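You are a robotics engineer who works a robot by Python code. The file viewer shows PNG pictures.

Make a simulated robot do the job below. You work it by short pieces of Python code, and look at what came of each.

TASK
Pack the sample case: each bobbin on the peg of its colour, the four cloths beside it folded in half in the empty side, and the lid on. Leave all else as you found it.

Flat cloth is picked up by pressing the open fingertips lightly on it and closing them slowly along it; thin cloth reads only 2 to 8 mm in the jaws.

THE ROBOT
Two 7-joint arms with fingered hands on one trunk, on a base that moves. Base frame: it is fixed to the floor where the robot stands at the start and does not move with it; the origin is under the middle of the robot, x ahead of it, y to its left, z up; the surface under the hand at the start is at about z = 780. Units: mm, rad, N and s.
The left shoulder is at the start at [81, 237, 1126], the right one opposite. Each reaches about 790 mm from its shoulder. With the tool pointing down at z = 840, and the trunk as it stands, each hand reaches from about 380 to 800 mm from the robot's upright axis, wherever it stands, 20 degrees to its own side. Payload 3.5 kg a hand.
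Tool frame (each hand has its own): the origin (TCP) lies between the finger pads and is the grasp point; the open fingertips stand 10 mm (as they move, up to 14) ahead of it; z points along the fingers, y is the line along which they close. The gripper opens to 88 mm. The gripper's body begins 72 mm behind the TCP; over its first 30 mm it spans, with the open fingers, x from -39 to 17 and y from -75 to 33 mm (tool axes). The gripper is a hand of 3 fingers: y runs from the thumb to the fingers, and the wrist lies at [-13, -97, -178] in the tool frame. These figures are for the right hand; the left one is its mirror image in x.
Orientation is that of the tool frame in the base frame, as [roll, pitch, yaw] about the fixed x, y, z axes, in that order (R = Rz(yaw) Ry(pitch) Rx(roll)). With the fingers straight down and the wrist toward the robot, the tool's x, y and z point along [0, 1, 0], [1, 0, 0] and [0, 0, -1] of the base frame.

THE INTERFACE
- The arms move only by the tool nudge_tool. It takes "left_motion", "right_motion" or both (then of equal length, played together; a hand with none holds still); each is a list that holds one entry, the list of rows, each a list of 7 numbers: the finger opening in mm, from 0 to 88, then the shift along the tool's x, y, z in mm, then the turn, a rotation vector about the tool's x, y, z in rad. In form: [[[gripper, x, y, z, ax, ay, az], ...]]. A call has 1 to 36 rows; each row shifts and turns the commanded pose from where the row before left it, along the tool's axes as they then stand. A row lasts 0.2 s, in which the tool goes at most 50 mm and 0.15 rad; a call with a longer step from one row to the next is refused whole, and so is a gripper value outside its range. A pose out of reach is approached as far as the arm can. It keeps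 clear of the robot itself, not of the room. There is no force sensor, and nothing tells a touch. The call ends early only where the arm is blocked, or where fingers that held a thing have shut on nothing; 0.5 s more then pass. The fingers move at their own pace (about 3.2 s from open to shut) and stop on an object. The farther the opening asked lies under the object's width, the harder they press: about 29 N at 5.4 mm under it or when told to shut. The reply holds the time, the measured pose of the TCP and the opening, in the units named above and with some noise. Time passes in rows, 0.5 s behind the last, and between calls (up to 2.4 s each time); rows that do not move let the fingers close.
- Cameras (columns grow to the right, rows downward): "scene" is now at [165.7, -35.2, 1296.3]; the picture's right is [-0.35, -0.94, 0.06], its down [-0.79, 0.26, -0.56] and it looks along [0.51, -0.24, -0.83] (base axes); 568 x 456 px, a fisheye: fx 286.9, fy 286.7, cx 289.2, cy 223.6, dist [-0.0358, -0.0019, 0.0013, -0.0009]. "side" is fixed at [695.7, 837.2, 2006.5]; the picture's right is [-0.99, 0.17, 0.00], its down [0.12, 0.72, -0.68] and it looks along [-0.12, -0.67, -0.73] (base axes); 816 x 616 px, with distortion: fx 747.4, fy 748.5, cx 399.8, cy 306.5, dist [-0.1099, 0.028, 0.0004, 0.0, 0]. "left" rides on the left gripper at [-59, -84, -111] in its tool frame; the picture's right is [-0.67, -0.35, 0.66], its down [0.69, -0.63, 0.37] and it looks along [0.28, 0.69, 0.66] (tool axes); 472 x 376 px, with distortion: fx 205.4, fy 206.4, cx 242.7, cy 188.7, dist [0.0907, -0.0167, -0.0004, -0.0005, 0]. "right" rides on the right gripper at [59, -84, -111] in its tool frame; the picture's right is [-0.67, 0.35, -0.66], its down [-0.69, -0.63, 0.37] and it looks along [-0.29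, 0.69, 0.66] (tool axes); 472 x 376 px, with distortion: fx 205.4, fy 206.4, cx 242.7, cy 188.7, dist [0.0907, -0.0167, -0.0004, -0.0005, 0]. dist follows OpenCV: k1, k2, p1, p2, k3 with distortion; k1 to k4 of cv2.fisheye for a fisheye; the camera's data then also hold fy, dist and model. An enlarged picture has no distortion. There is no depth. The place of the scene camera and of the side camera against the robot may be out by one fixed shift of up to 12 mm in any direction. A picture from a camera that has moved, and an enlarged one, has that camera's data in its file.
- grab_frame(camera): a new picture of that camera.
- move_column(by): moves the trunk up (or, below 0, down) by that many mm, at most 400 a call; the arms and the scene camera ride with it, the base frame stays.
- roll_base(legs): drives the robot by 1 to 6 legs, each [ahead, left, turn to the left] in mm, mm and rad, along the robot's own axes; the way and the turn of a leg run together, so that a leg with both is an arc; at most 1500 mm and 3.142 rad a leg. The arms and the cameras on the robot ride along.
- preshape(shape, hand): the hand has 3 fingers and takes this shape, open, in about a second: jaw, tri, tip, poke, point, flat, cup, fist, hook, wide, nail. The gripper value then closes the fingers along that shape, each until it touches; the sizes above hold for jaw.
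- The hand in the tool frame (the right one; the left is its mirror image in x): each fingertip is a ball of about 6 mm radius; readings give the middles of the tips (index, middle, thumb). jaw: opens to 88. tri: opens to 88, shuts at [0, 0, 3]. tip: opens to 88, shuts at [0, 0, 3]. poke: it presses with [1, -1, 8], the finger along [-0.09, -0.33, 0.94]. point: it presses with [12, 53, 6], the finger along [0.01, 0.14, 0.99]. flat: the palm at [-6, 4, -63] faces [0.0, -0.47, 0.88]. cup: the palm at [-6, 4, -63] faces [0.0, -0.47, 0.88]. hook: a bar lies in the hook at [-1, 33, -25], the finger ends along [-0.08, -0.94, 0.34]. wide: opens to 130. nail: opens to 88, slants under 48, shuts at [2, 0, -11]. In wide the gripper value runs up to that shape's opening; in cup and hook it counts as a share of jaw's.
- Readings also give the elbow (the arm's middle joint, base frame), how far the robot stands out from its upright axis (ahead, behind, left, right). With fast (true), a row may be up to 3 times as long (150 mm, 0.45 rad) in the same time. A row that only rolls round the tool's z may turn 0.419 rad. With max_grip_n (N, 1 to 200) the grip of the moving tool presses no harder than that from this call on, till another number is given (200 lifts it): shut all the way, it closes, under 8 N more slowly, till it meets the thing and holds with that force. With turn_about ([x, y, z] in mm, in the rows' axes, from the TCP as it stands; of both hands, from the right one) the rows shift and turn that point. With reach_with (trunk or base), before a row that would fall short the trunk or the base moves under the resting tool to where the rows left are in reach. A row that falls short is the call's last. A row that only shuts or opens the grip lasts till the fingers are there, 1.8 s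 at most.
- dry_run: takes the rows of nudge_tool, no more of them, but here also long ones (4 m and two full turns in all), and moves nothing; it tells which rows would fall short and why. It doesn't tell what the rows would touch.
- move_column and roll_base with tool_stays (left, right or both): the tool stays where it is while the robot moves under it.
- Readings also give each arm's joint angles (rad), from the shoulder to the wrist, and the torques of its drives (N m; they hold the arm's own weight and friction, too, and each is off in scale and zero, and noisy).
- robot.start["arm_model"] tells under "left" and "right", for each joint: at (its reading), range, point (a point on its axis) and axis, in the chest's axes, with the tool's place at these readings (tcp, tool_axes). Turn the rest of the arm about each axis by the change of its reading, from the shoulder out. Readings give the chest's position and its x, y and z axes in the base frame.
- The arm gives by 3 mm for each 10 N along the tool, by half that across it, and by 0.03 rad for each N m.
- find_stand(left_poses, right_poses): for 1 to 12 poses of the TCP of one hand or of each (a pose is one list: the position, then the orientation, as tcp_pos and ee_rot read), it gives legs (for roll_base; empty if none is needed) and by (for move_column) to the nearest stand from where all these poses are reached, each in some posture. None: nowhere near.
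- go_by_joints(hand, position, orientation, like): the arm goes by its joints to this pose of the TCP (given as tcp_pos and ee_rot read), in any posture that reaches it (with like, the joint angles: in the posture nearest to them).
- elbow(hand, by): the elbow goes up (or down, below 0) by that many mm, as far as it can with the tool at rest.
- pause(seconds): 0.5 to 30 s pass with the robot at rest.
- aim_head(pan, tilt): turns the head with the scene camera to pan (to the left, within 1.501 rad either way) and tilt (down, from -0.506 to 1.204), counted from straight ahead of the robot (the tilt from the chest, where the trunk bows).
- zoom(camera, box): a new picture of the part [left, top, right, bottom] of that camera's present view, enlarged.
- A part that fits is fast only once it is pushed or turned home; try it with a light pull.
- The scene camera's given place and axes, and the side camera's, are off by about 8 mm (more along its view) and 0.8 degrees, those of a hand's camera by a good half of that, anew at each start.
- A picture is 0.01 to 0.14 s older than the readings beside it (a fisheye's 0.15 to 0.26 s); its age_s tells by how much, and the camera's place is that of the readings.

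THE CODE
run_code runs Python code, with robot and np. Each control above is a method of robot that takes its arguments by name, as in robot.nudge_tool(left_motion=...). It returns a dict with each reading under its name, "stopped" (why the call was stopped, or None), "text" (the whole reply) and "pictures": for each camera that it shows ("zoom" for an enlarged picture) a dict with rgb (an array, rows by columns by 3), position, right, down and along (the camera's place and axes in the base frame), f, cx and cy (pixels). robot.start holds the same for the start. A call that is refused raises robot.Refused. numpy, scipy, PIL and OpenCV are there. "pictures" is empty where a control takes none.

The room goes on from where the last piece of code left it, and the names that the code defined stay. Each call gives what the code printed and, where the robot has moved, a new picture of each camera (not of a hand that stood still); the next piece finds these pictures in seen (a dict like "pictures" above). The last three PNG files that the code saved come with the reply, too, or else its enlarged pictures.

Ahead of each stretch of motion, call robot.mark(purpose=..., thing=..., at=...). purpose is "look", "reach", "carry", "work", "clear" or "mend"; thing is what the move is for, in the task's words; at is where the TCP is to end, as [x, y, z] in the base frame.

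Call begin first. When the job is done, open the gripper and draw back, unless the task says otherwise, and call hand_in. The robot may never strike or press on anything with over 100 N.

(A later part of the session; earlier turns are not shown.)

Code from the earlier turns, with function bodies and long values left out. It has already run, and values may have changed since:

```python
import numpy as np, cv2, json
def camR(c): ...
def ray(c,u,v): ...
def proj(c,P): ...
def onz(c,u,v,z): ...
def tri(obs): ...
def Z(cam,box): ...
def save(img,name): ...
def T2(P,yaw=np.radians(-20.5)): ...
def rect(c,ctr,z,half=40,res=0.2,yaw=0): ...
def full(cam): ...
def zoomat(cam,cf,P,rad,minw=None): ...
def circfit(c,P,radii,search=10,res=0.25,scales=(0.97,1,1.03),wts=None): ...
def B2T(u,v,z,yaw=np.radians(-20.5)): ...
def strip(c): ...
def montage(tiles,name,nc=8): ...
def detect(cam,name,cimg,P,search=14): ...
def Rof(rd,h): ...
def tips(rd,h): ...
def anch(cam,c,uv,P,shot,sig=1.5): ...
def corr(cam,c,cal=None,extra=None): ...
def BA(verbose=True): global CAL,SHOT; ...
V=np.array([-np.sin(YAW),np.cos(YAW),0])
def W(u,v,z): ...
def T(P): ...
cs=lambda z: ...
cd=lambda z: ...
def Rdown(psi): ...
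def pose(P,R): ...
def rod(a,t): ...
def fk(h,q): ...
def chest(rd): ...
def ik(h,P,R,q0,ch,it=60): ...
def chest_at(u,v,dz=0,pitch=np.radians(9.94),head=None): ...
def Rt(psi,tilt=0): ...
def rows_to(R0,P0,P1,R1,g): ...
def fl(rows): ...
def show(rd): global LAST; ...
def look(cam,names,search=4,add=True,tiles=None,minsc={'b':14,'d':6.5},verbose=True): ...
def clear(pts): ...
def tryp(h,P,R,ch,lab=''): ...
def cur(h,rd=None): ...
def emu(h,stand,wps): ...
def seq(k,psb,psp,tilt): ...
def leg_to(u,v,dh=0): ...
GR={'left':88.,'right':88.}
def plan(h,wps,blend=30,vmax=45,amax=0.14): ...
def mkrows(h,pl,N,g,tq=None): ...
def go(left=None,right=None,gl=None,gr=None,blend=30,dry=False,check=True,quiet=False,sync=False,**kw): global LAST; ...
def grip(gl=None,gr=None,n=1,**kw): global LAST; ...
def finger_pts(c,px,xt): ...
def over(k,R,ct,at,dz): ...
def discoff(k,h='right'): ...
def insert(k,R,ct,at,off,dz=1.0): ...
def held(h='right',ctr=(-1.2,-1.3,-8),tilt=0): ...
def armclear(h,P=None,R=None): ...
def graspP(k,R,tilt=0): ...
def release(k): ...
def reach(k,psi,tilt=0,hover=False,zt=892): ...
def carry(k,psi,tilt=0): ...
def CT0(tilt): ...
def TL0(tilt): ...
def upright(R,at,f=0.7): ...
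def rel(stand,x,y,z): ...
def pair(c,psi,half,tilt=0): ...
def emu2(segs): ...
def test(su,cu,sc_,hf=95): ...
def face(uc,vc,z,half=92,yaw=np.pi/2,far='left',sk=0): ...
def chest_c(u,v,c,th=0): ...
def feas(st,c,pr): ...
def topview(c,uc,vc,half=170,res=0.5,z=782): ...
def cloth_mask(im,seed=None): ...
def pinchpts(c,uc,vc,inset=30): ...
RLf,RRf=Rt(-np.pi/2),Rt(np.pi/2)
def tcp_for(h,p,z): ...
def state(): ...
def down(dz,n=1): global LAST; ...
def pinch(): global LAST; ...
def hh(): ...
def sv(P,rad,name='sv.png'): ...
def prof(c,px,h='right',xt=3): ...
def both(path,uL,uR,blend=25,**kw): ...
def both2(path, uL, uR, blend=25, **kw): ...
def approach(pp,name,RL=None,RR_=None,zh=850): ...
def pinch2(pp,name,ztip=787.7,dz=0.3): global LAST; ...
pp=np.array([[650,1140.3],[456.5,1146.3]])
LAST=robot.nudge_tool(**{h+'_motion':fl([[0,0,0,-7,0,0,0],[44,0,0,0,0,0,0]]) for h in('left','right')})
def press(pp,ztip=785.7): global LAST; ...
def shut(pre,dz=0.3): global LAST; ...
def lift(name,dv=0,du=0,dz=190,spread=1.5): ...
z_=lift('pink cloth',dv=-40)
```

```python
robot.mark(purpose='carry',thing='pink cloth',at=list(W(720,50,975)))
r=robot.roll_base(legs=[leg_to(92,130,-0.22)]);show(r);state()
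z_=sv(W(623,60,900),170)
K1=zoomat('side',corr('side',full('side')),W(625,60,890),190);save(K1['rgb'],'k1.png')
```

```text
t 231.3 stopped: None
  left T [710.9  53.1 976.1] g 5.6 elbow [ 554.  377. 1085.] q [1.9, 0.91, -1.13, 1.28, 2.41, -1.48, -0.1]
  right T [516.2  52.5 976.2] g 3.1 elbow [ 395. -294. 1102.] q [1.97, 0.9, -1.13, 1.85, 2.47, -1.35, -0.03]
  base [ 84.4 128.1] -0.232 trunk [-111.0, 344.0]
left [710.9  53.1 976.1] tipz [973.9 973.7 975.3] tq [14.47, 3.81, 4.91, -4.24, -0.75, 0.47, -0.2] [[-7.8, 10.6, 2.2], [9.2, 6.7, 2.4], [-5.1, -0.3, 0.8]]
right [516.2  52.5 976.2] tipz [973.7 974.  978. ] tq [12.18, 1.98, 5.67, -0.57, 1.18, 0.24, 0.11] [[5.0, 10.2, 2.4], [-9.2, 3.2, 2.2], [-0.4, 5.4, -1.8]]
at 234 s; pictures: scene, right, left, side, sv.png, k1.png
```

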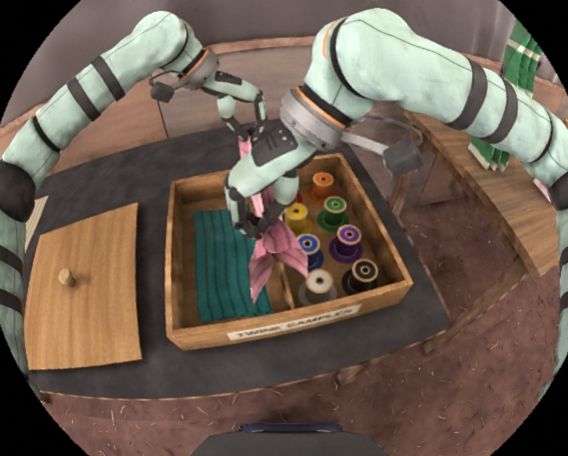

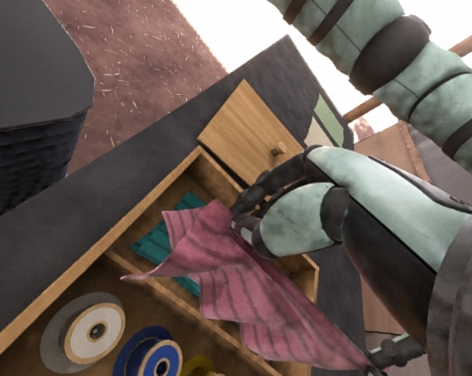

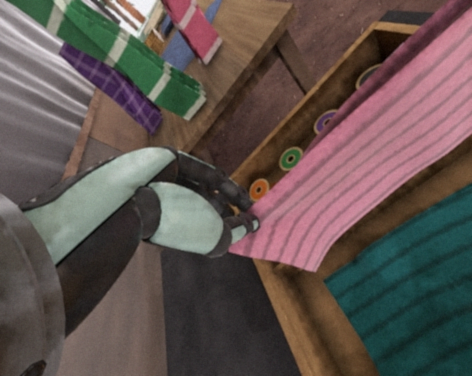

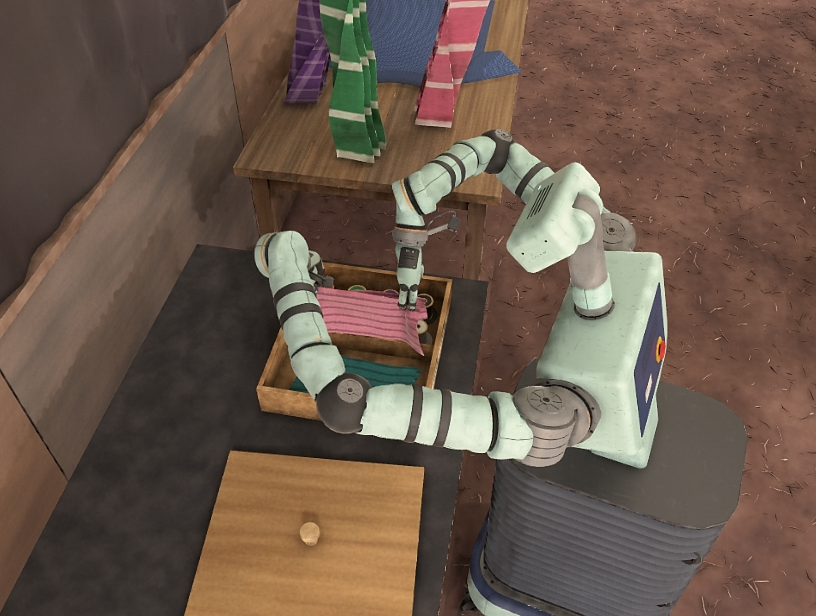

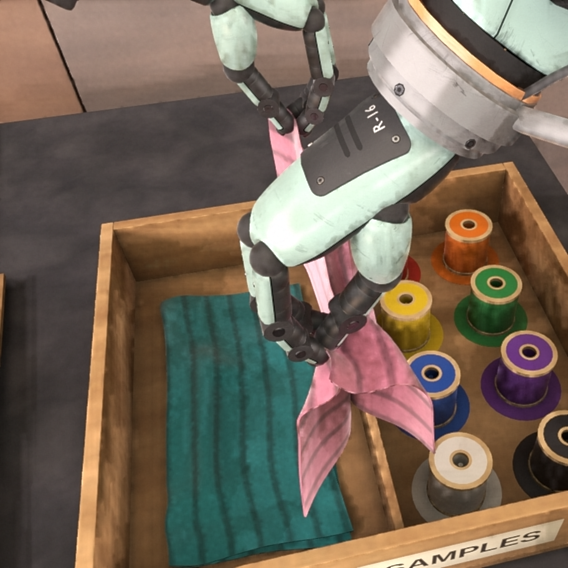

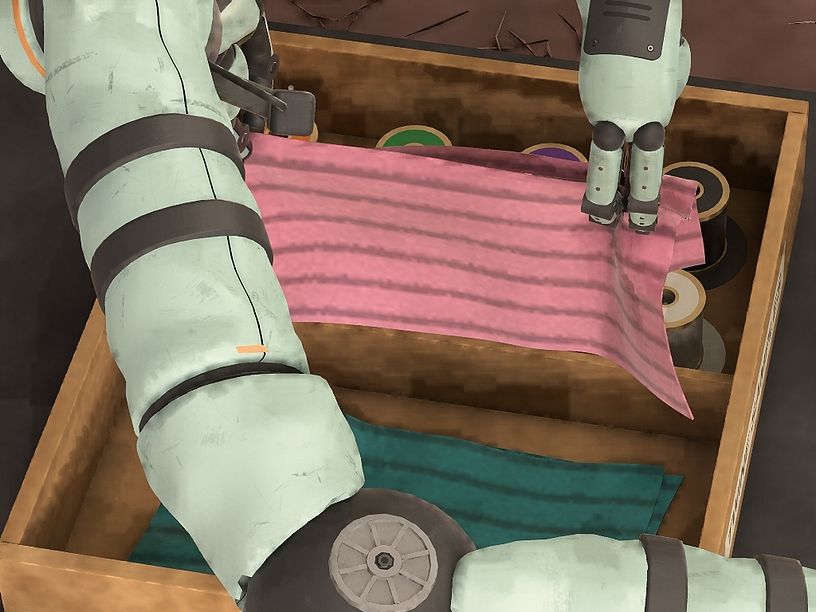

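```python
cd1=corr('side',K1);fr=corr('right',full('right'))
print('left layer near corner',T(tri([(z_,305,517),(cd1,693,419)])[0]),'right layer near corner',T(tri([(z_,434,452),(fr,120,279)])[0]))
print('hem mid',T(tri([(cd1,450,331),(corr('left',full('left')),420,187)])[0]))
sep=T(cur('left')[0])[0]-T(cur('right')[0])[0]-0.5
uL,uR=624+sep/2,624-sep/2
robot.mark(purpose='carry',thing='pink cloth',at=list(W(uL,163,809)))
both2([(-12,968,20,0.3,0),(-5,925,16,0.35,0),(60,885,15,0.28,-0.05),(133,820,13,0.0,-0.2),(163,809,10,-0.1,-0.25)],uL,uR,blend=18)
z_=sv(W(623,120,800),170)
K1=zoomat('side',corr('side',full('side')),W(625,120,810),190);save(K1['rgb'],'k1.png')
```

```text
left layer near corner [481.9  85.7 866.7] right layer near corner [489.5   7.5 892.8]
hem mid [603.4  69.2 886. ]
t 243.9 stopped: None
  left T [721.  163.7 808.6] g 3.8 elbow [ 535.  456. 1004.] q [1.5, 1.08, -1.1, 1.45, 2.23, -1.33, -0.35]
  right T [527.8 162.3 809.8] g 3.1 elbow [ 425. -239.  956.] q [1.56, 0.56, -1.2, 1.77, 1.91, -0.9, -0.19]
  base [ 84.4 128.3] -0.232 trunk [-111.0, 344.0]
   ["left joints allow a turn about the tool's z of: [1.047, -2.967]", "right joints allow a turn about the tool's z of: [2.094, -4.014]"]
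  err left [-0.1  0.7 -0.4] [-2.  3. -0.] rows 23
  err right [ 0.8 -0.7  0.8] [-4. -1.  1.] rows 23
at 244 s; pictures: scene, right, left, side, sv.png, k1.png
```

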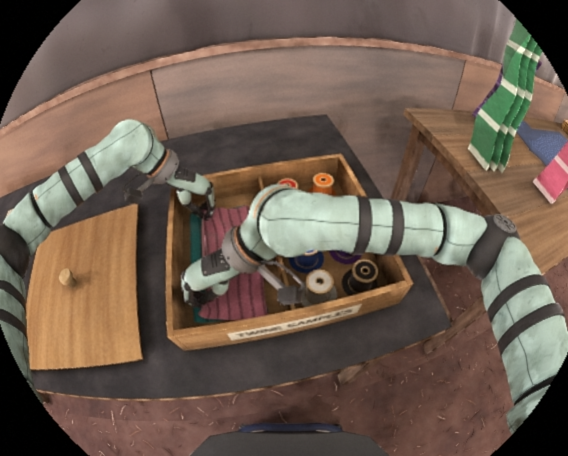

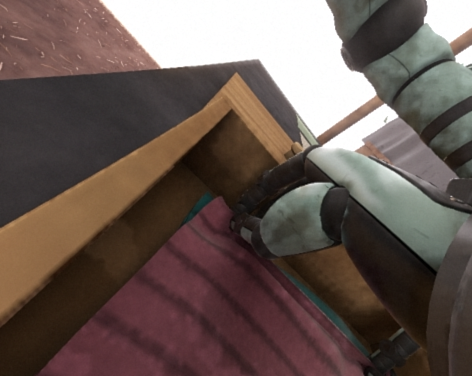

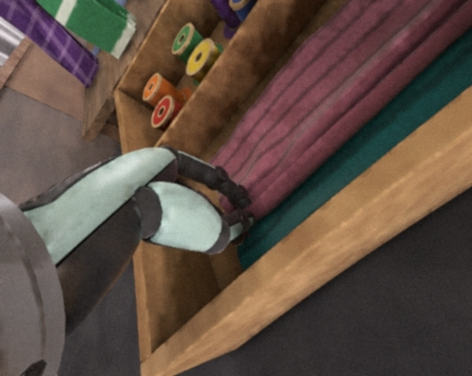

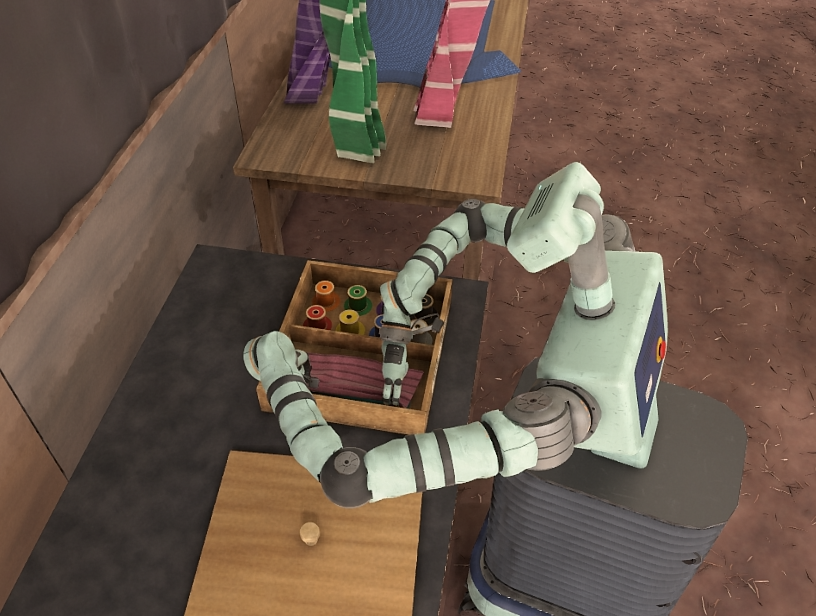

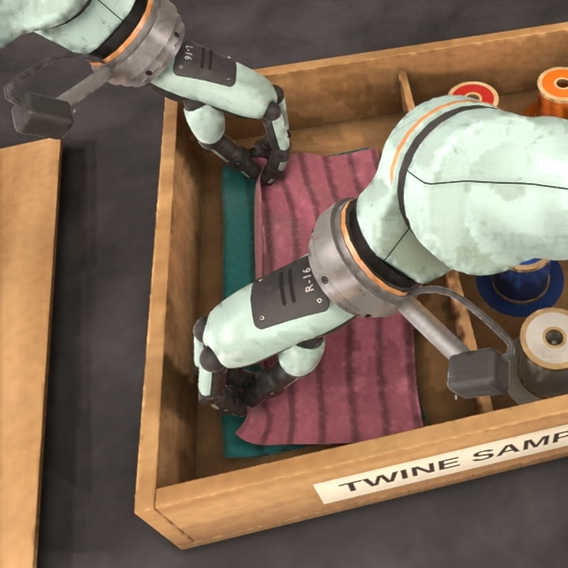

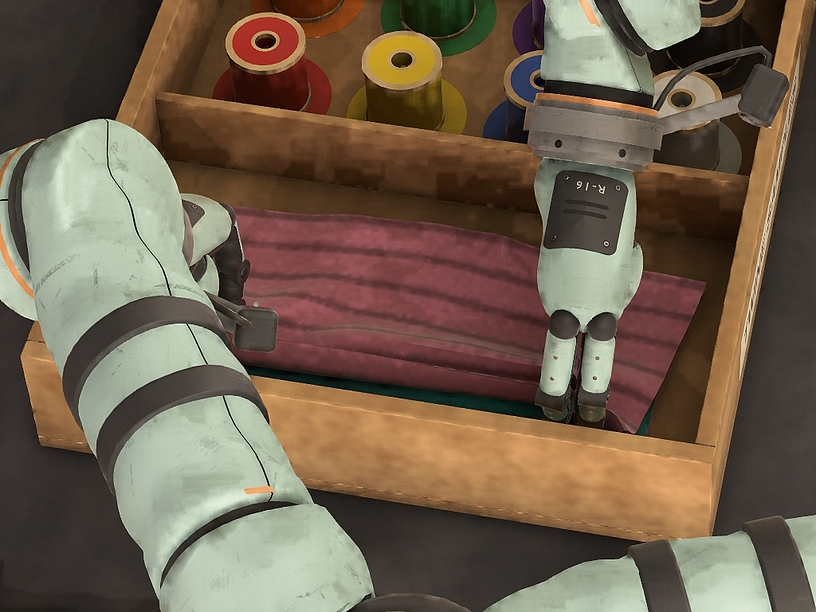

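```python
def br(im,a=1.7): return cv2.convertScaleAbs(im,alpha=a)
a=Z('right',[30,170,290,376]);b_=Z('left',[190,0,472,280]);K3=Z('side',[375,355,445,410]);s3=sv(W(505,110,795),70,'s3.png')
save(np.hstack([cv2.resize(br(a['rgb'],2.2),None,fx=1.4,fy=1.4),cv2.resize(br(b_['rgb']),None,fx=1.4,fy=1.4)]),'hh.png');save(br(K3['rgb']),'k1.png')
```

```text
at 244 s; pictures: s3.png, hh.png, k1.png
```

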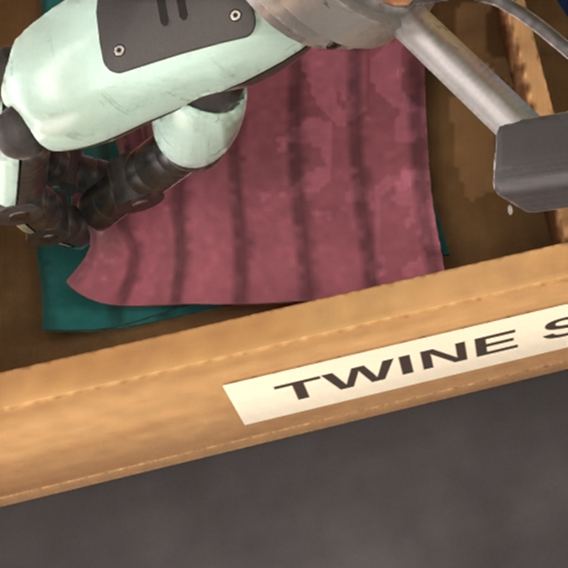

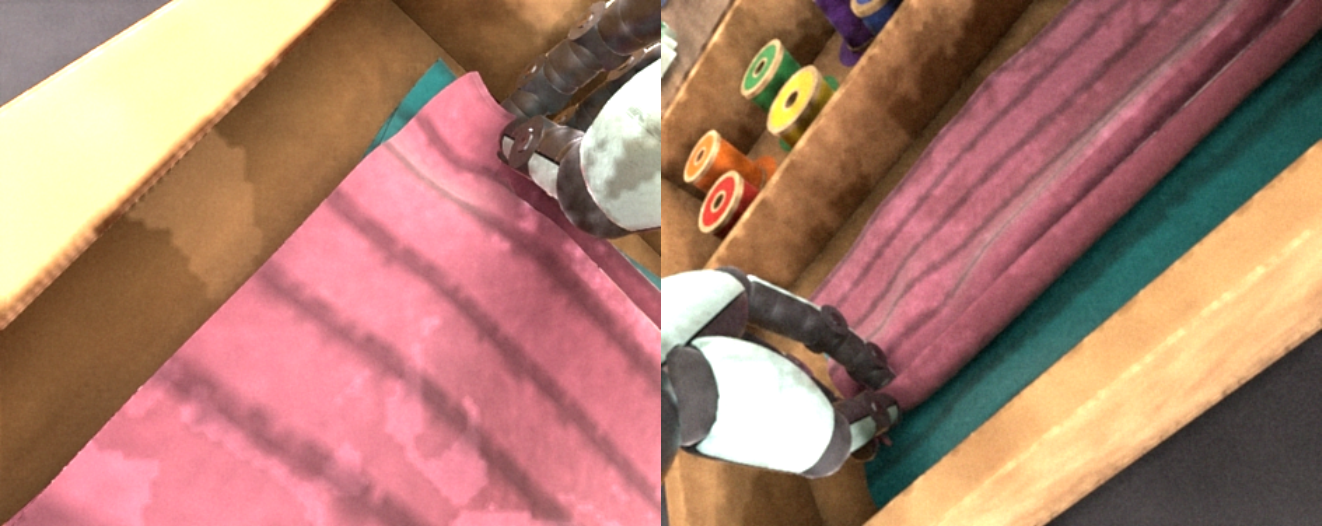

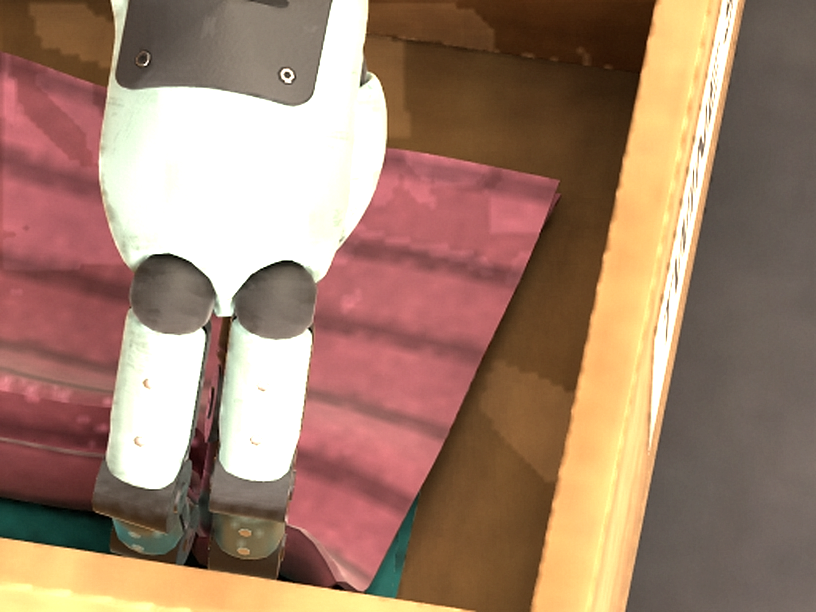

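```python
def letgo(name,endL=(720,190,935),endR=(530,110,935)):
    robot.mark(purpose='clear',thing=name,at=list(W(*endL)))
    grip(gl=22,gr=22)
    PL,RL=cur('left');PR,RR_=cur('right')
    go(left=[(PL+W(0,-2,35),RL,12),(W(T(PL)[0],160,895),RLf,30),(W(*endL),RLf,35)],right=[(PR+W(0,-2,35),RR_,12),(W(T(PR)[0],158,895),RRf,30),(W(*endR),RRf,35)],gl=lambda s:22 if s<1.5 else 44,gr=lambda s:22 if s<1.5 else 44,sync=True)
    z=sv(W(623,120,800),170)
    K=zoomat('side',corr('side',full('side')),W(625,120,810),190);save(br(K['rgb'],1.3),'k1.png')
    save(np.hstack([br(full('left')['rgb'],1.4),br(full('right')['rgb'],1.4)]),'hh.png');return z,K
z_,K1=letgo('pink cloth')
```

```text
grip t 246.2 None [('left', 20.6, [721.1, 163.4, 809.1]), ('right', 23.1, [527.0, 162.4, 808.6])]
t 249.1 stopped: None
  left T [719.  189.2 935.2] g 43.0 elbow [ 521.  479. 1059.] q [1.66, 1.23, -1.03, 1.46, 2.5, -1.52, -0.29]
  right T [529.8 109.9 934.8] g 43.0 elbow [ 426. -250. 1075.] q [1.92, 0.71, -1.16, 1.78, 2.29, -1.26, 0.01]
  base [ 84.4 128.3] -0.232 trunk [-111.0, 344.0]
   ["left joints allow a turn about the tool's z of: [0.524, -2.967]", "right joints allow a turn about the tool's z of: [2.269, -0.873]"]
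  err left [-1.  -0.8  0.2] [ 3. -3.  2.] rows 8
  err right [-0.2 -0.1 -0.2] [ 6. -0.  0.] rows 8
at 249 s; pictures: scene, right, left, side, sv.png, k1.png, hh.png
```

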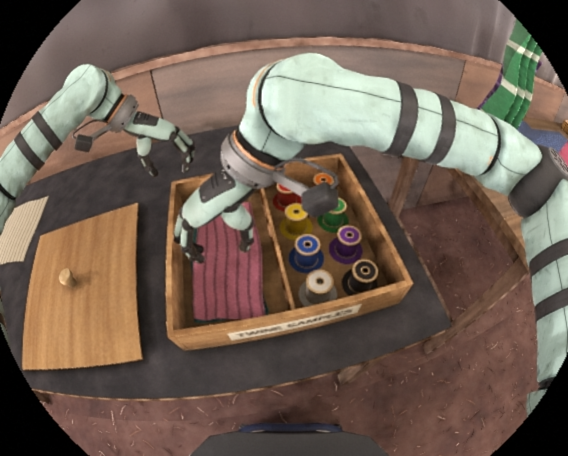

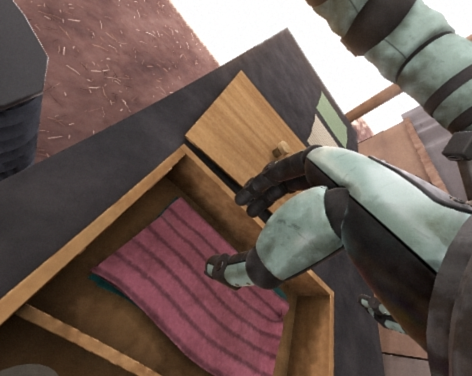

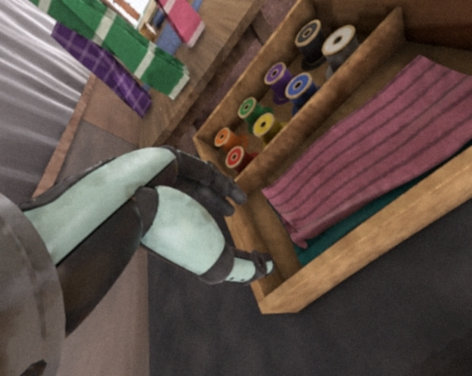

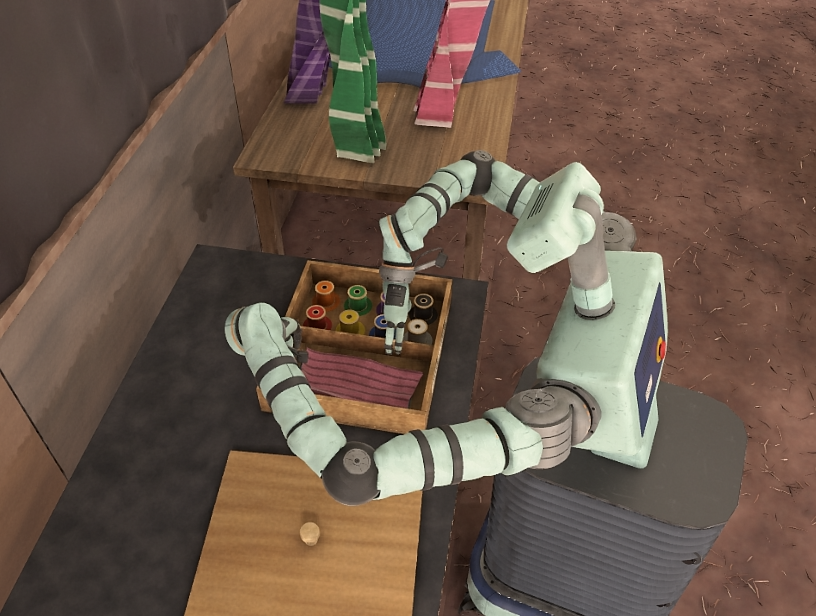

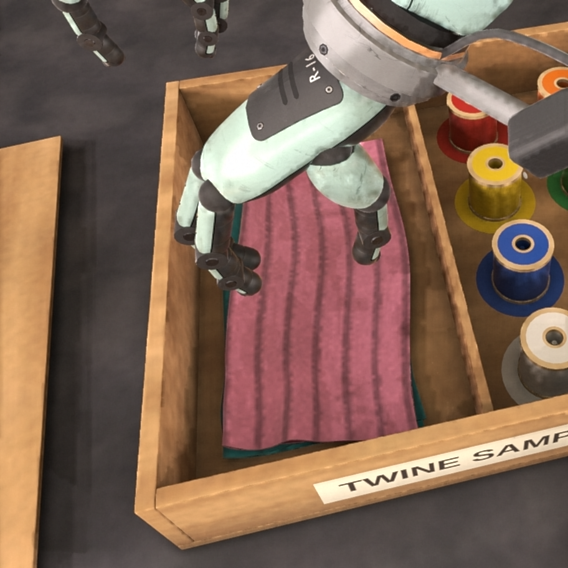

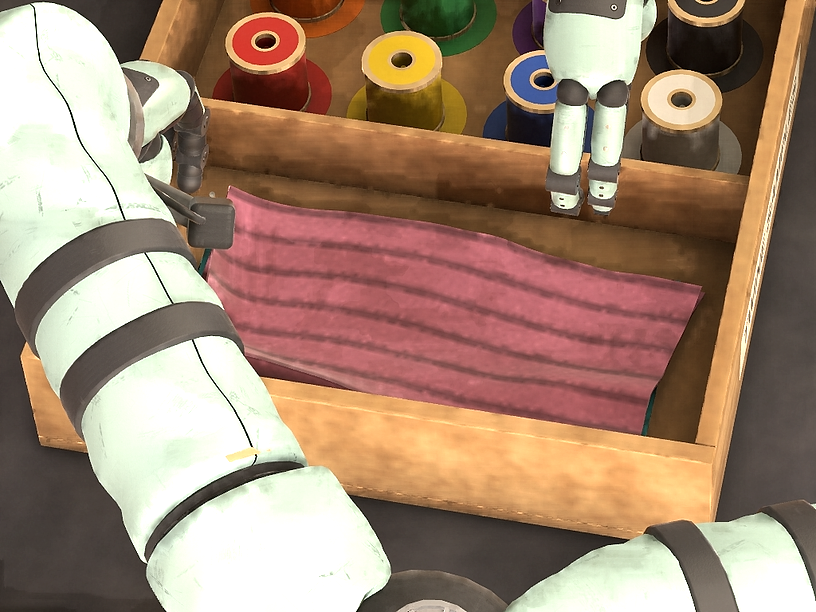

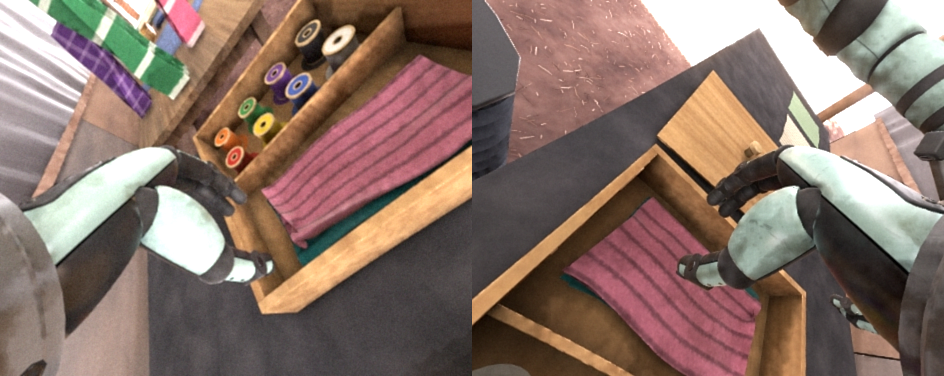

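```python
b_=Z('left',[250,170,350,275]);a=Z('right',[220,260,320,376])
save(np.hstack([cv2.resize(br(b_['rgb']),None,fx=1.4,fy=1.4),cv2.resize(br(a['rgb']),None,fx=1.4,fy=1.4)]),'hh.png')
def Rlean(h,yaw,side):
    # side>0: hand leans toward the robot about the closing line
    R=Rt(-yaw if h=='left' else yaw);return rod(V,-side)@R
print(T(Rlean('left',1.57,0.2)@np.array([0,0,-100.])))
for c in (-180,-150):
  for th,u in((-0.15,155),(-0.22,145),(-0.3,135)):
    for yaw,side in ((1.57,0),(1.4,0),(1.4,0.08),(1.3,0.08)):
        print(c,th,yaw,side,[(dv,feas((u,838+dv,th),c,((W(945,835,790),Rlean('left',yaw,side)),(W(757,840,790),Rt(1.57))))) for dv in (-120,-70,-20)])
```

```text
[-19.9   0.   98. ]
-180 -0.15 1.57 0 [(-120, ['e4', 'q4=0.91']), (-70, ['e5', 'q4=1.11']), (-20, ['e8', 'q4=1.25'])]
-180 -0.15 1.4 0 [(-120, ['q4=0.59', 'q4=0.91']), (-70, ['q4=0.57', 'q4=1.11']), (-20, ['q4=0.44', 'q4=1.25'])]
-180 -0.15 1.4 0.08 [(-120, ['q4=0.78', 'q4=0.91']), (-70, ['q4=0.77', 'q4=1.11']), (-20, ['q4=0.70', 'q4=1.25'])]
-180 -0.15 1.3 0.08 [(-120, ['q4=0.89', 'q4=0.91']), (-70, ['q4=0.87', 'q4=1.11']), (-20, ['q4=0.81', 'q4=1.25'])]
-180 -0.22 1.57 0 [(-120, ['e1', 'q4=0.55']), (-70, ['e1', 'q4=0.86']), (-20, ['e4', 'q4=1.04'])]
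-180 -0.22 1.4 0 [(-120, ['q4=0.64', 'q4=0.55']), (-70, ['q4=0.64', 'q4=0.86']), (-20, ['q4=0.57', 'q4=1.04'])]
-180 -0.22 1.4 0.08 [(-120, ['q4=0.82', 'q4=0.55']), (-70, ['q4=0.82', 'q4=0.86']), (-20, ['q4=0.77', 'q4=1.04'])]
-180 -0.22 1.3 0.08 [(-120, ['q4=0.92', 'q4=0.55']), (-70, ['q4=0.92', 'q4=0.86']), (-20, ['q4=0.87', 'q4=1.04'])]
-180 -0.3 1.57 0 [(-120, ['q4=0.33', 'e18']), (-70, ['q4=0.40', 'q4=0.27']), (-20, ['q4=0.27', 'q4=0.71'])]
-180 -0.3 1.4 0 [(-120, ['q4=0.68', 'e18']), (-70, ['q4=0.71', 'q4=0.27']), (-20, ['q4=0.67', 'q4=0.71'])]
-180 -0.3 1.4 0.08 [(-120, ['q4=0.85', 'e18']), (-70, ['q4=0.87', 'q4=0.27']), (-20, ['q4=0.84', 'q4=0.71'])]
-180 -0.3 1.3 0.08 [(-120, ['q4=0.95', 'e18']), (-70, ['q4=0.96', 'q4=0.27']), (-20, ['q4=0.94', 'q4=0.71'])]
-150 -0.15 1.57 0 [(-120, ['e15', 'q4=0.80']), (-70, ['e17', 'q4=1.02']), (-20, ['e22', 'q4=1.17'])]
-150 -0.15 1.4 0 [(-120, ['e2', 'q4=0.80']), (-70, ['e3', 'q4=1.02']), (-20, ['e7', 'q4=1.17'])]
-150 -0.15 1.4 0.08 [(-120, ['q4=0.59', 'q4=0.80']), (-70, ['q4=0.57', 'q4=1.02']), (-20, ['q4=0.45', 'q4=1.17'])]
-150 -0.15 1.3 0.08 [(-120, ['q4=0.73', 'q4=0.80']), (-70, ['q4=0.71', 'q4=1.02']), (-20, ['q4=0.63', 'q4=1.17'])]
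-150 -0.22 1.57 0 [(-120, ['e11', 'q4=0.19']), (-70, ['e11', 'q4=0.73']), (-20, ['e16', 'q4=0.93'])]
-150 -0.22 1.4 0 [(-120, ['q4=0.33', 'q4=0.19']), (-70, ['q4=0.32', 'q4=0.73']), (-20, ['e2', 'q4=0.93'])]
-150 -0.22 1.4 0.08 [(-120, ['q4=0.65', 'q4=0.19']), (-70, ['q4=0.65', 'q4=0.73']), (-20, ['q4=0.58', 'q4=0.93'])]
-150 -0.22 1.3 0.08 [(-120, ['q4=0.78', 'q4=0.19']), (-70, ['q4=0.77', 'q4=0.73']), (-20, ['q4=0.72', 'q4=0.93'])]
-150 -0.3 1.57 0 [(-120, ['e8', 'e30']), (-70, ['e7', 'e7']), (-20, ['e9', 'q4=0.53'])]
-150 -0.3 1.4 0 [(-120, ['q4=0.46', 'e30']), (-70, ['q4=0.49', 'e7']), (-20, ['q4=0.41', 'q4=0.53'])]
-150 -0.3 1.4 0.08 [(-120, ['q4=0.70', 'e30']), (-70, ['q4=0.72', 'e7']), (-20, ['q4=0.68', 'q4=0.53'])]
-150 -0.3 1.3 0.08 [(-120, ['q4=0.82', 'e30']), (-70, ['q4=0.83', 'e7']), (-20, ['q4=0.80', 'q4=0.53'])]
at 249 s; pictures: hh.png
```

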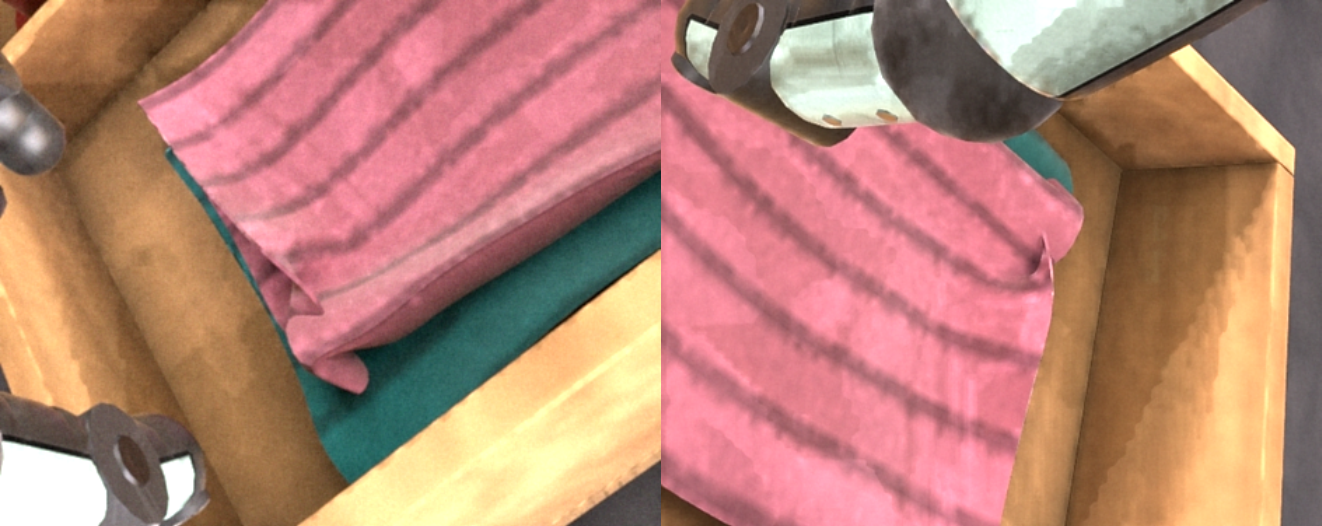

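```python
zl=corr('left',Z('left',[265,200,335,262]));zr=corr('right',Z('right',[255,275,305,320]))
zs=corr('side',zoomat('side',corr('side',full('side')),W(735,140,805),40))
save(np.hstack([cv2.resize(br(zl['rgb']),None,fx=1.4,fy=1.4),cv2.resize(br(zr['rgb']),None,fx=1.4,fy=1.4)]),'hh.png');save(br(zs['rgb'],1.3),'k1.png')
cb,ca=corr('left',b_),corr('right',a)
for n,p,q in [('top',(300,320),(1080-661,215)),('notch',(322,313),(1045-661,235))]:
    P,e=tri([(cb,p[0]/1.4,p[1]/1.4),(ca,q[0]/1.4,q[1]/1.4)]);print(n,T(P),e)
print(T(onz(cb,138/1.4,101/1.4,798)),T(onz(cb,362/1.4,392/1.4,797)),T(onz(cb,345/1.4,478/1.4,793)))
```

```text
top [723.7 158.8 821.3] [1.0, 1.0]
notch [722.9 153.5 808.4] [0.3, 0.3]
[736.   50.9 798. ] [728.8 170.5 797. ] [745.8 182.8 793. ]
at 249 s; pictures: hh.png, k1.png
```

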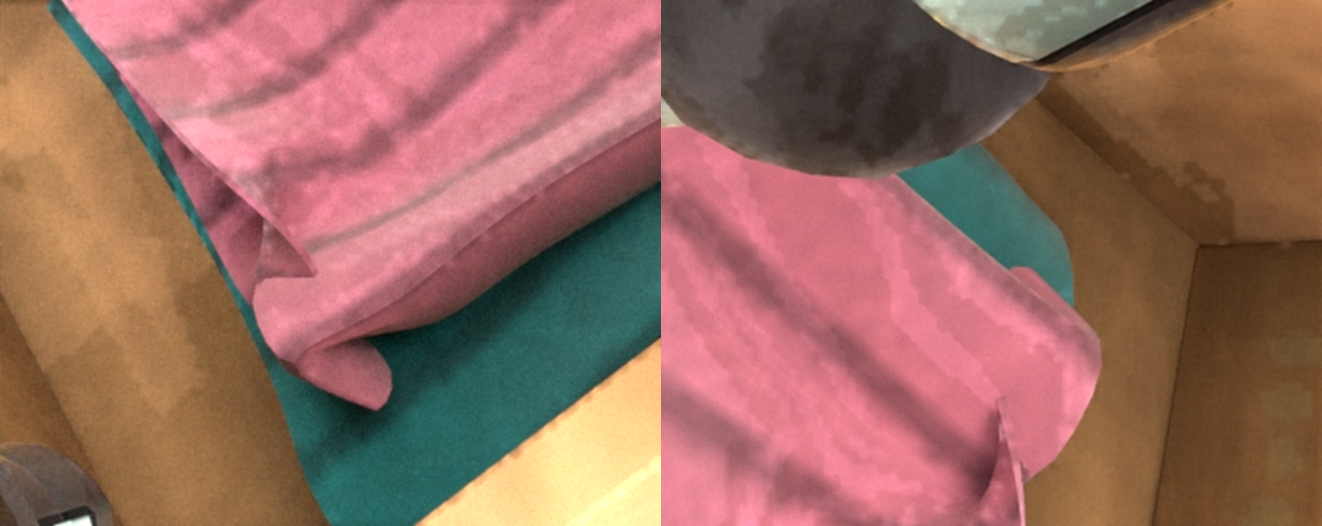

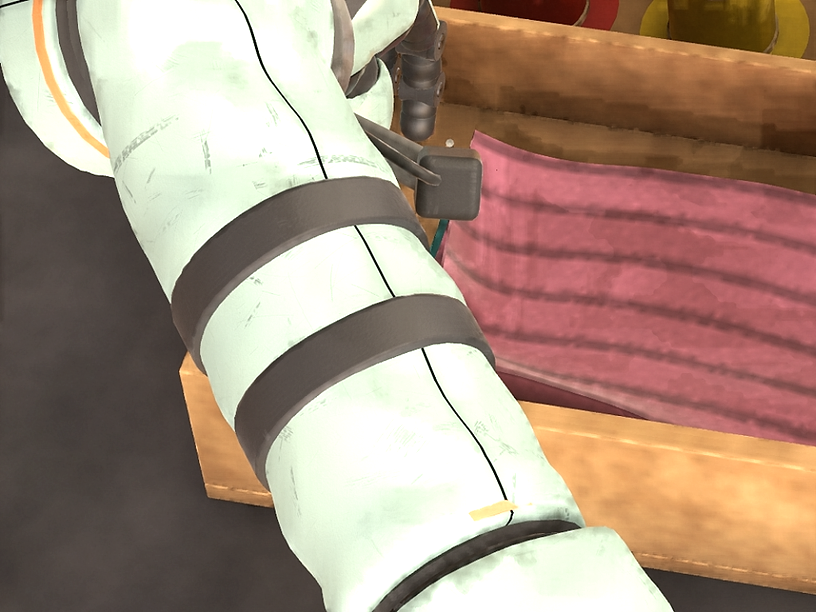

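```python
robot.mark(purpose='work',thing='pink cloth',at=list(W(723,174,810)))
Rs=Rt(-np.pi/2,-0.1)
go(left=[(W(723,132,850),Rs,35),(W(723,132,810),Rs,16),(W(723,175,810),Rs,11),(W(723,172,880),Rs,25),(W(722,190,935),RLf,35)],gl=lambda s:6 if s<4 else 44,blend=8)
zl=corr('left',Z('left',[250,170,350,275]));zr=corr('right',Z('right',[220,260,320,376]))
save(np.hstack([cv2.resize(br(zl['rgb']),None,fx=1.4,fy=1.4),cv2.resize(br(zr['rgb']),None,fx=1.4,fy=1.4)]),'hh.png')
```

```text
t 252.6 stopped: None
  left T [722.5 189.8 934.8] g 43.0 elbow [ 523.  477. 1060.] q [1.68, 1.22, -1.04, 1.44, 2.52, -1.52, -0.31]
  right T [530.5 109.4 934.9] g 43.0 elbow [ 427. -249. 1074.] q [1.92, 0.71, -1.16, 1.77, 2.29, -1.27, 0.01]
  base [ 84.4 128.3] -0.232 trunk [-111.0, 344.0]
   ["left joints allow a turn about the tool's z of: [0.524, -2.967]"]
  err left [ 0.5 -0.2 -0.2] [ 1.  5. -5.] rows 15
at 253 s; pictures: scene, left, side, hh.png
```

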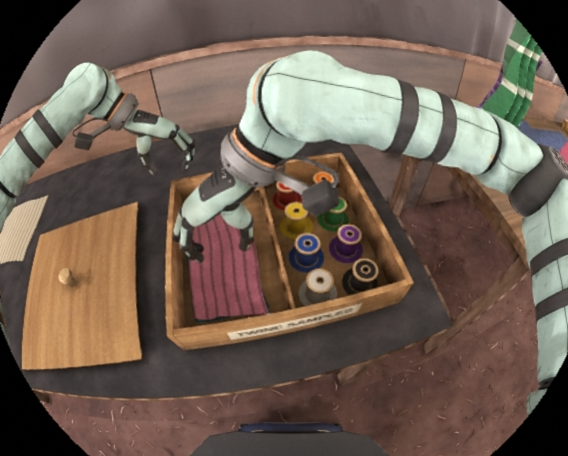

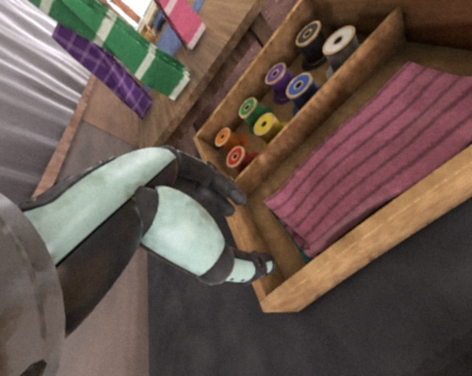

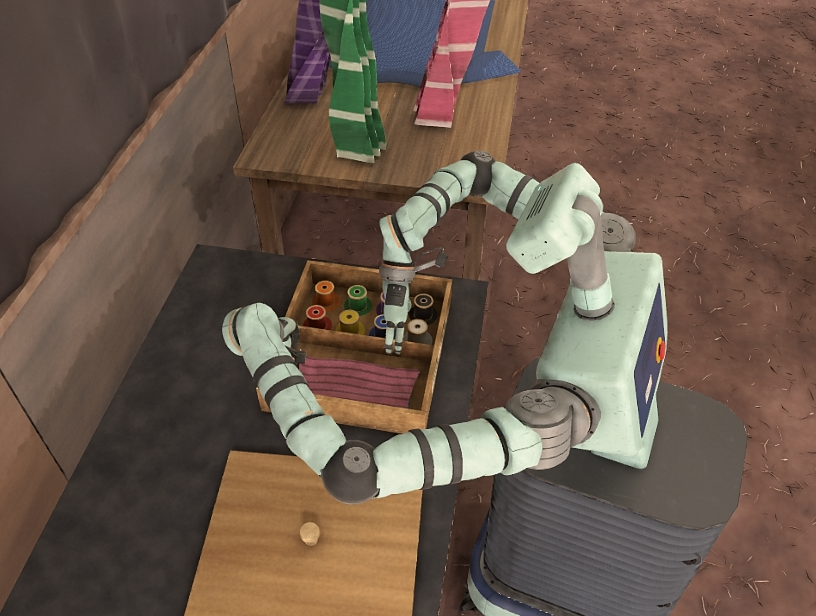

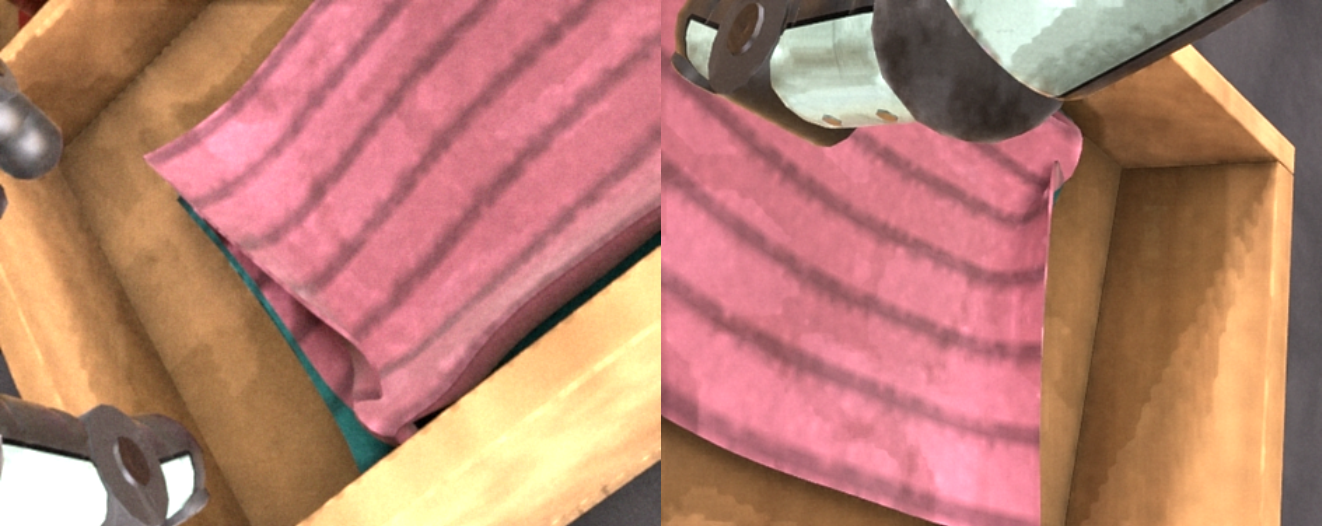

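```python
RLf=Rt(-1.38)
robot.mark(purpose='reach',thing='beige cloth',at=list(W(945,835,790)))
go(left=[(W(780,200,935),RLf)],right=[(W(600,70,935),RRf)],quiet=True)
r=robot.move_column(by=-90,tool_stays='both');show(r)
r=robot.roll_base(legs=[leg_to(143,778,-0.2)]);show(r)
cf=corr('scene',full('scene'));zt_=corr('scene',zoomat('scene',cf,W(846,838,782),200))
ims=[topview(c,846,838,res=0.7) for c in (zt_,corr('left',full('left')),corr('right',full('right')))]
save(np.hstack(ims),'t.png')
K1=zoomat('side',corr('side',full('side')),W(625,120,810),190);save(br(K1['rgb'],1.3),'k1.png')
```

```text
err left [-0.1  0.   0.6] [ 2. -0.  1.] rows 2
  err right [-0.4 -0.4  0. ] [-3.  1.  0.] rows 2
t 255.4 stopped: None
  left T [778.9 200.4 936.9] g 43.4 elbow [564. 458. 992.] q [2.1, 1.3, -1.03, 1.31, 2.59, -1.76, 0.01]
  right T [598.7  69.7 935.7] g 43.4 elbow [ 462. -254. 1014.] q [2.29, 0.78, -1.08, 1.53, 2.61, -1.58, 0.03]
  base [ 84.3 128.3] -0.232 trunk [-21.0, 434.0]
t 259.4 stopped: None
  left T [835.6 877.8 935.5] g 43.4 elbow [ 611. 1127.  991.] q [2.1, 1.3, -1.03, 1.3, 2.59, -1.76, 0.0]
  right T [659.4 741.4 935.1] g 43.4 elbow [ 535.  413. 1014.] q [2.29, 0.78, -1.08, 1.53, 2.61, -1.58, 0.03]
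  base [143.9 784.9] -0.198 trunk [-22.0, 433.0]
at 259 s; pictures: scene, right, left, side, t.png, k1.png
```

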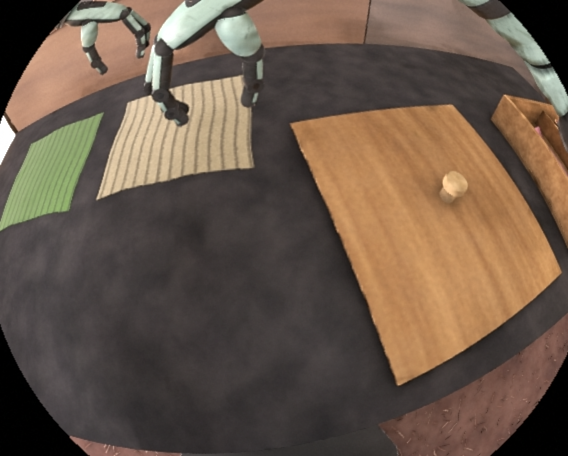

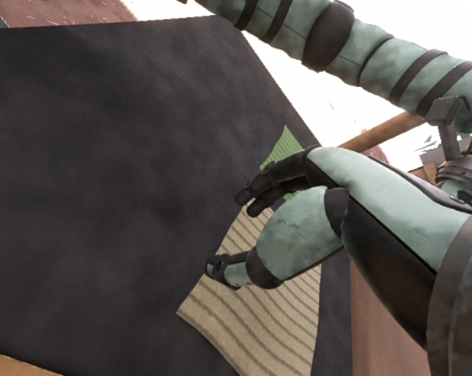

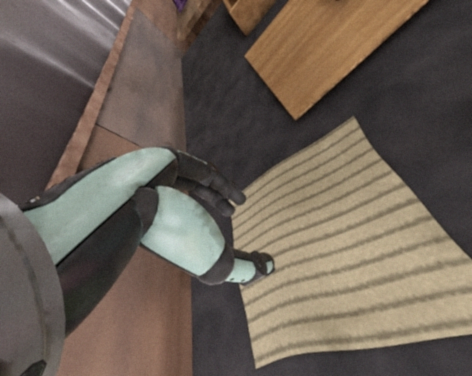

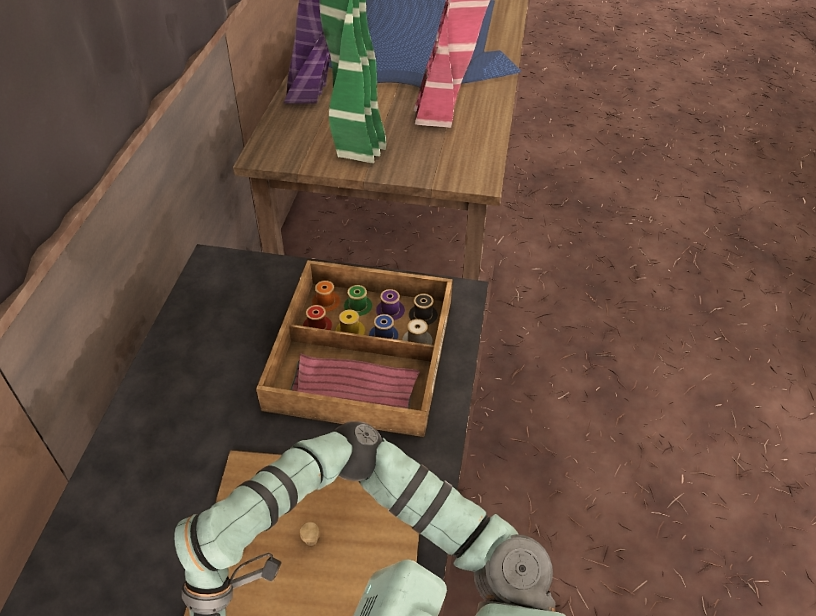

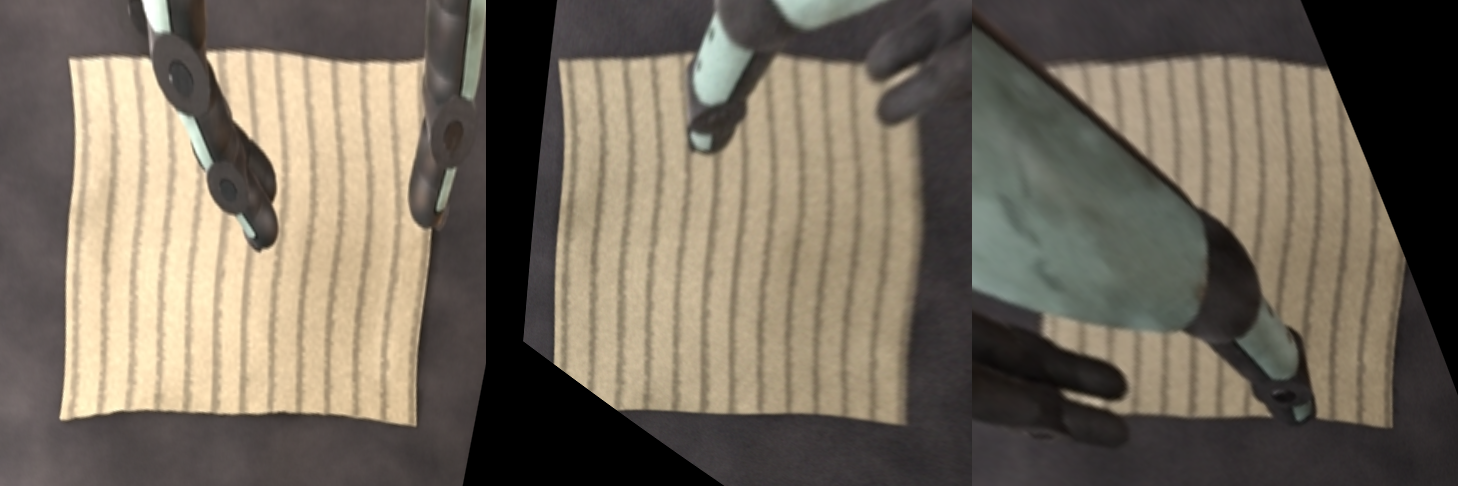

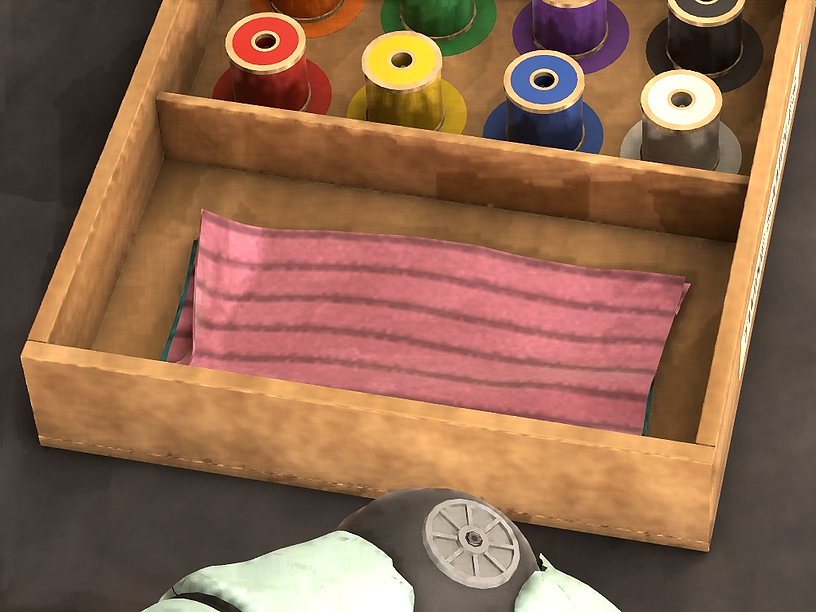

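```python
pp=np.array([[945,832.],[757,838.]])
approach(pp,'beige cloth');state()
robot.mark(purpose='work',thing='beige cloth',at=list(tcp_for('left',pp[0],790)))
press(pp,784.7)
```

```text
t 262.3 stopped: None
  left T [943.9 832.  795.9] g 43.4 elbow [ 661. 1012.  929.] q [1.96, 0.84, -1.0, 0.63, 2.39, -1.68, -0.46]
  right T [756.5 837.4 796.1] g 43.4 elbow [572. 529. 937.] q [2.14, 0.33, -1.17, 1.0, 2.35, -1.42, -0.27]
  base [143.9 784.8] -0.198 trunk [-22.0, 433.0]
   ["left joints allow a turn about the tool's z of: [0.0, -2.443]", "right joints allow a turn about the tool's z of: [1.745, -0.349]"]
  err left [-0.1  0.2 -0.1] [4. 1. 1.] rows 8
  err right [ 0.5 -0.6  0.1] [ 1. -1.  1.] rows 8
left [943.9 832.  795.9] tipz [792.5 792.8 794.8] tq [15.87, 3.26, 3.16, -0.37, 0.16, 0.36, -0.07] [[-5.0, 28.7, 3.3], [8.6, 27.9, 3.0], [-0.5, -29.2, 1.2]]
right [756.5 837.4 796.1] tipz [793.2 792.3 793.6] tq [15.2, 4.33, 5.19, -0.42, 0.31, 0.16, -0.04] [[5.1, 28.2, 2.9], [-8.7, 28.2, 3.8], [0.0, -28.9, 2.5]]
left [943.2 832.1 790.1] tipz [786.8 787.8 788.2] tq [13.63, 2.07, 1.36, 0.27, -0.02, -0.18, -0.05] [[-5.0, 28.7, 3.3], [9.4, 28.4, 2.3], [1.5, -29.3, 1.9]]
right [755.7 838.  790.2] tipz [787.3 786.4 787.7] tq [12.8, 2.38, 3.1, -0.4, 0.11, -0.33, -0.08] [[5.1, 28.2, 2.9], [-8.7, 28.2, 3.8], [0.0, -28.9, 2.5]]
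at 263 s; pictures: scene, right, left, side
```

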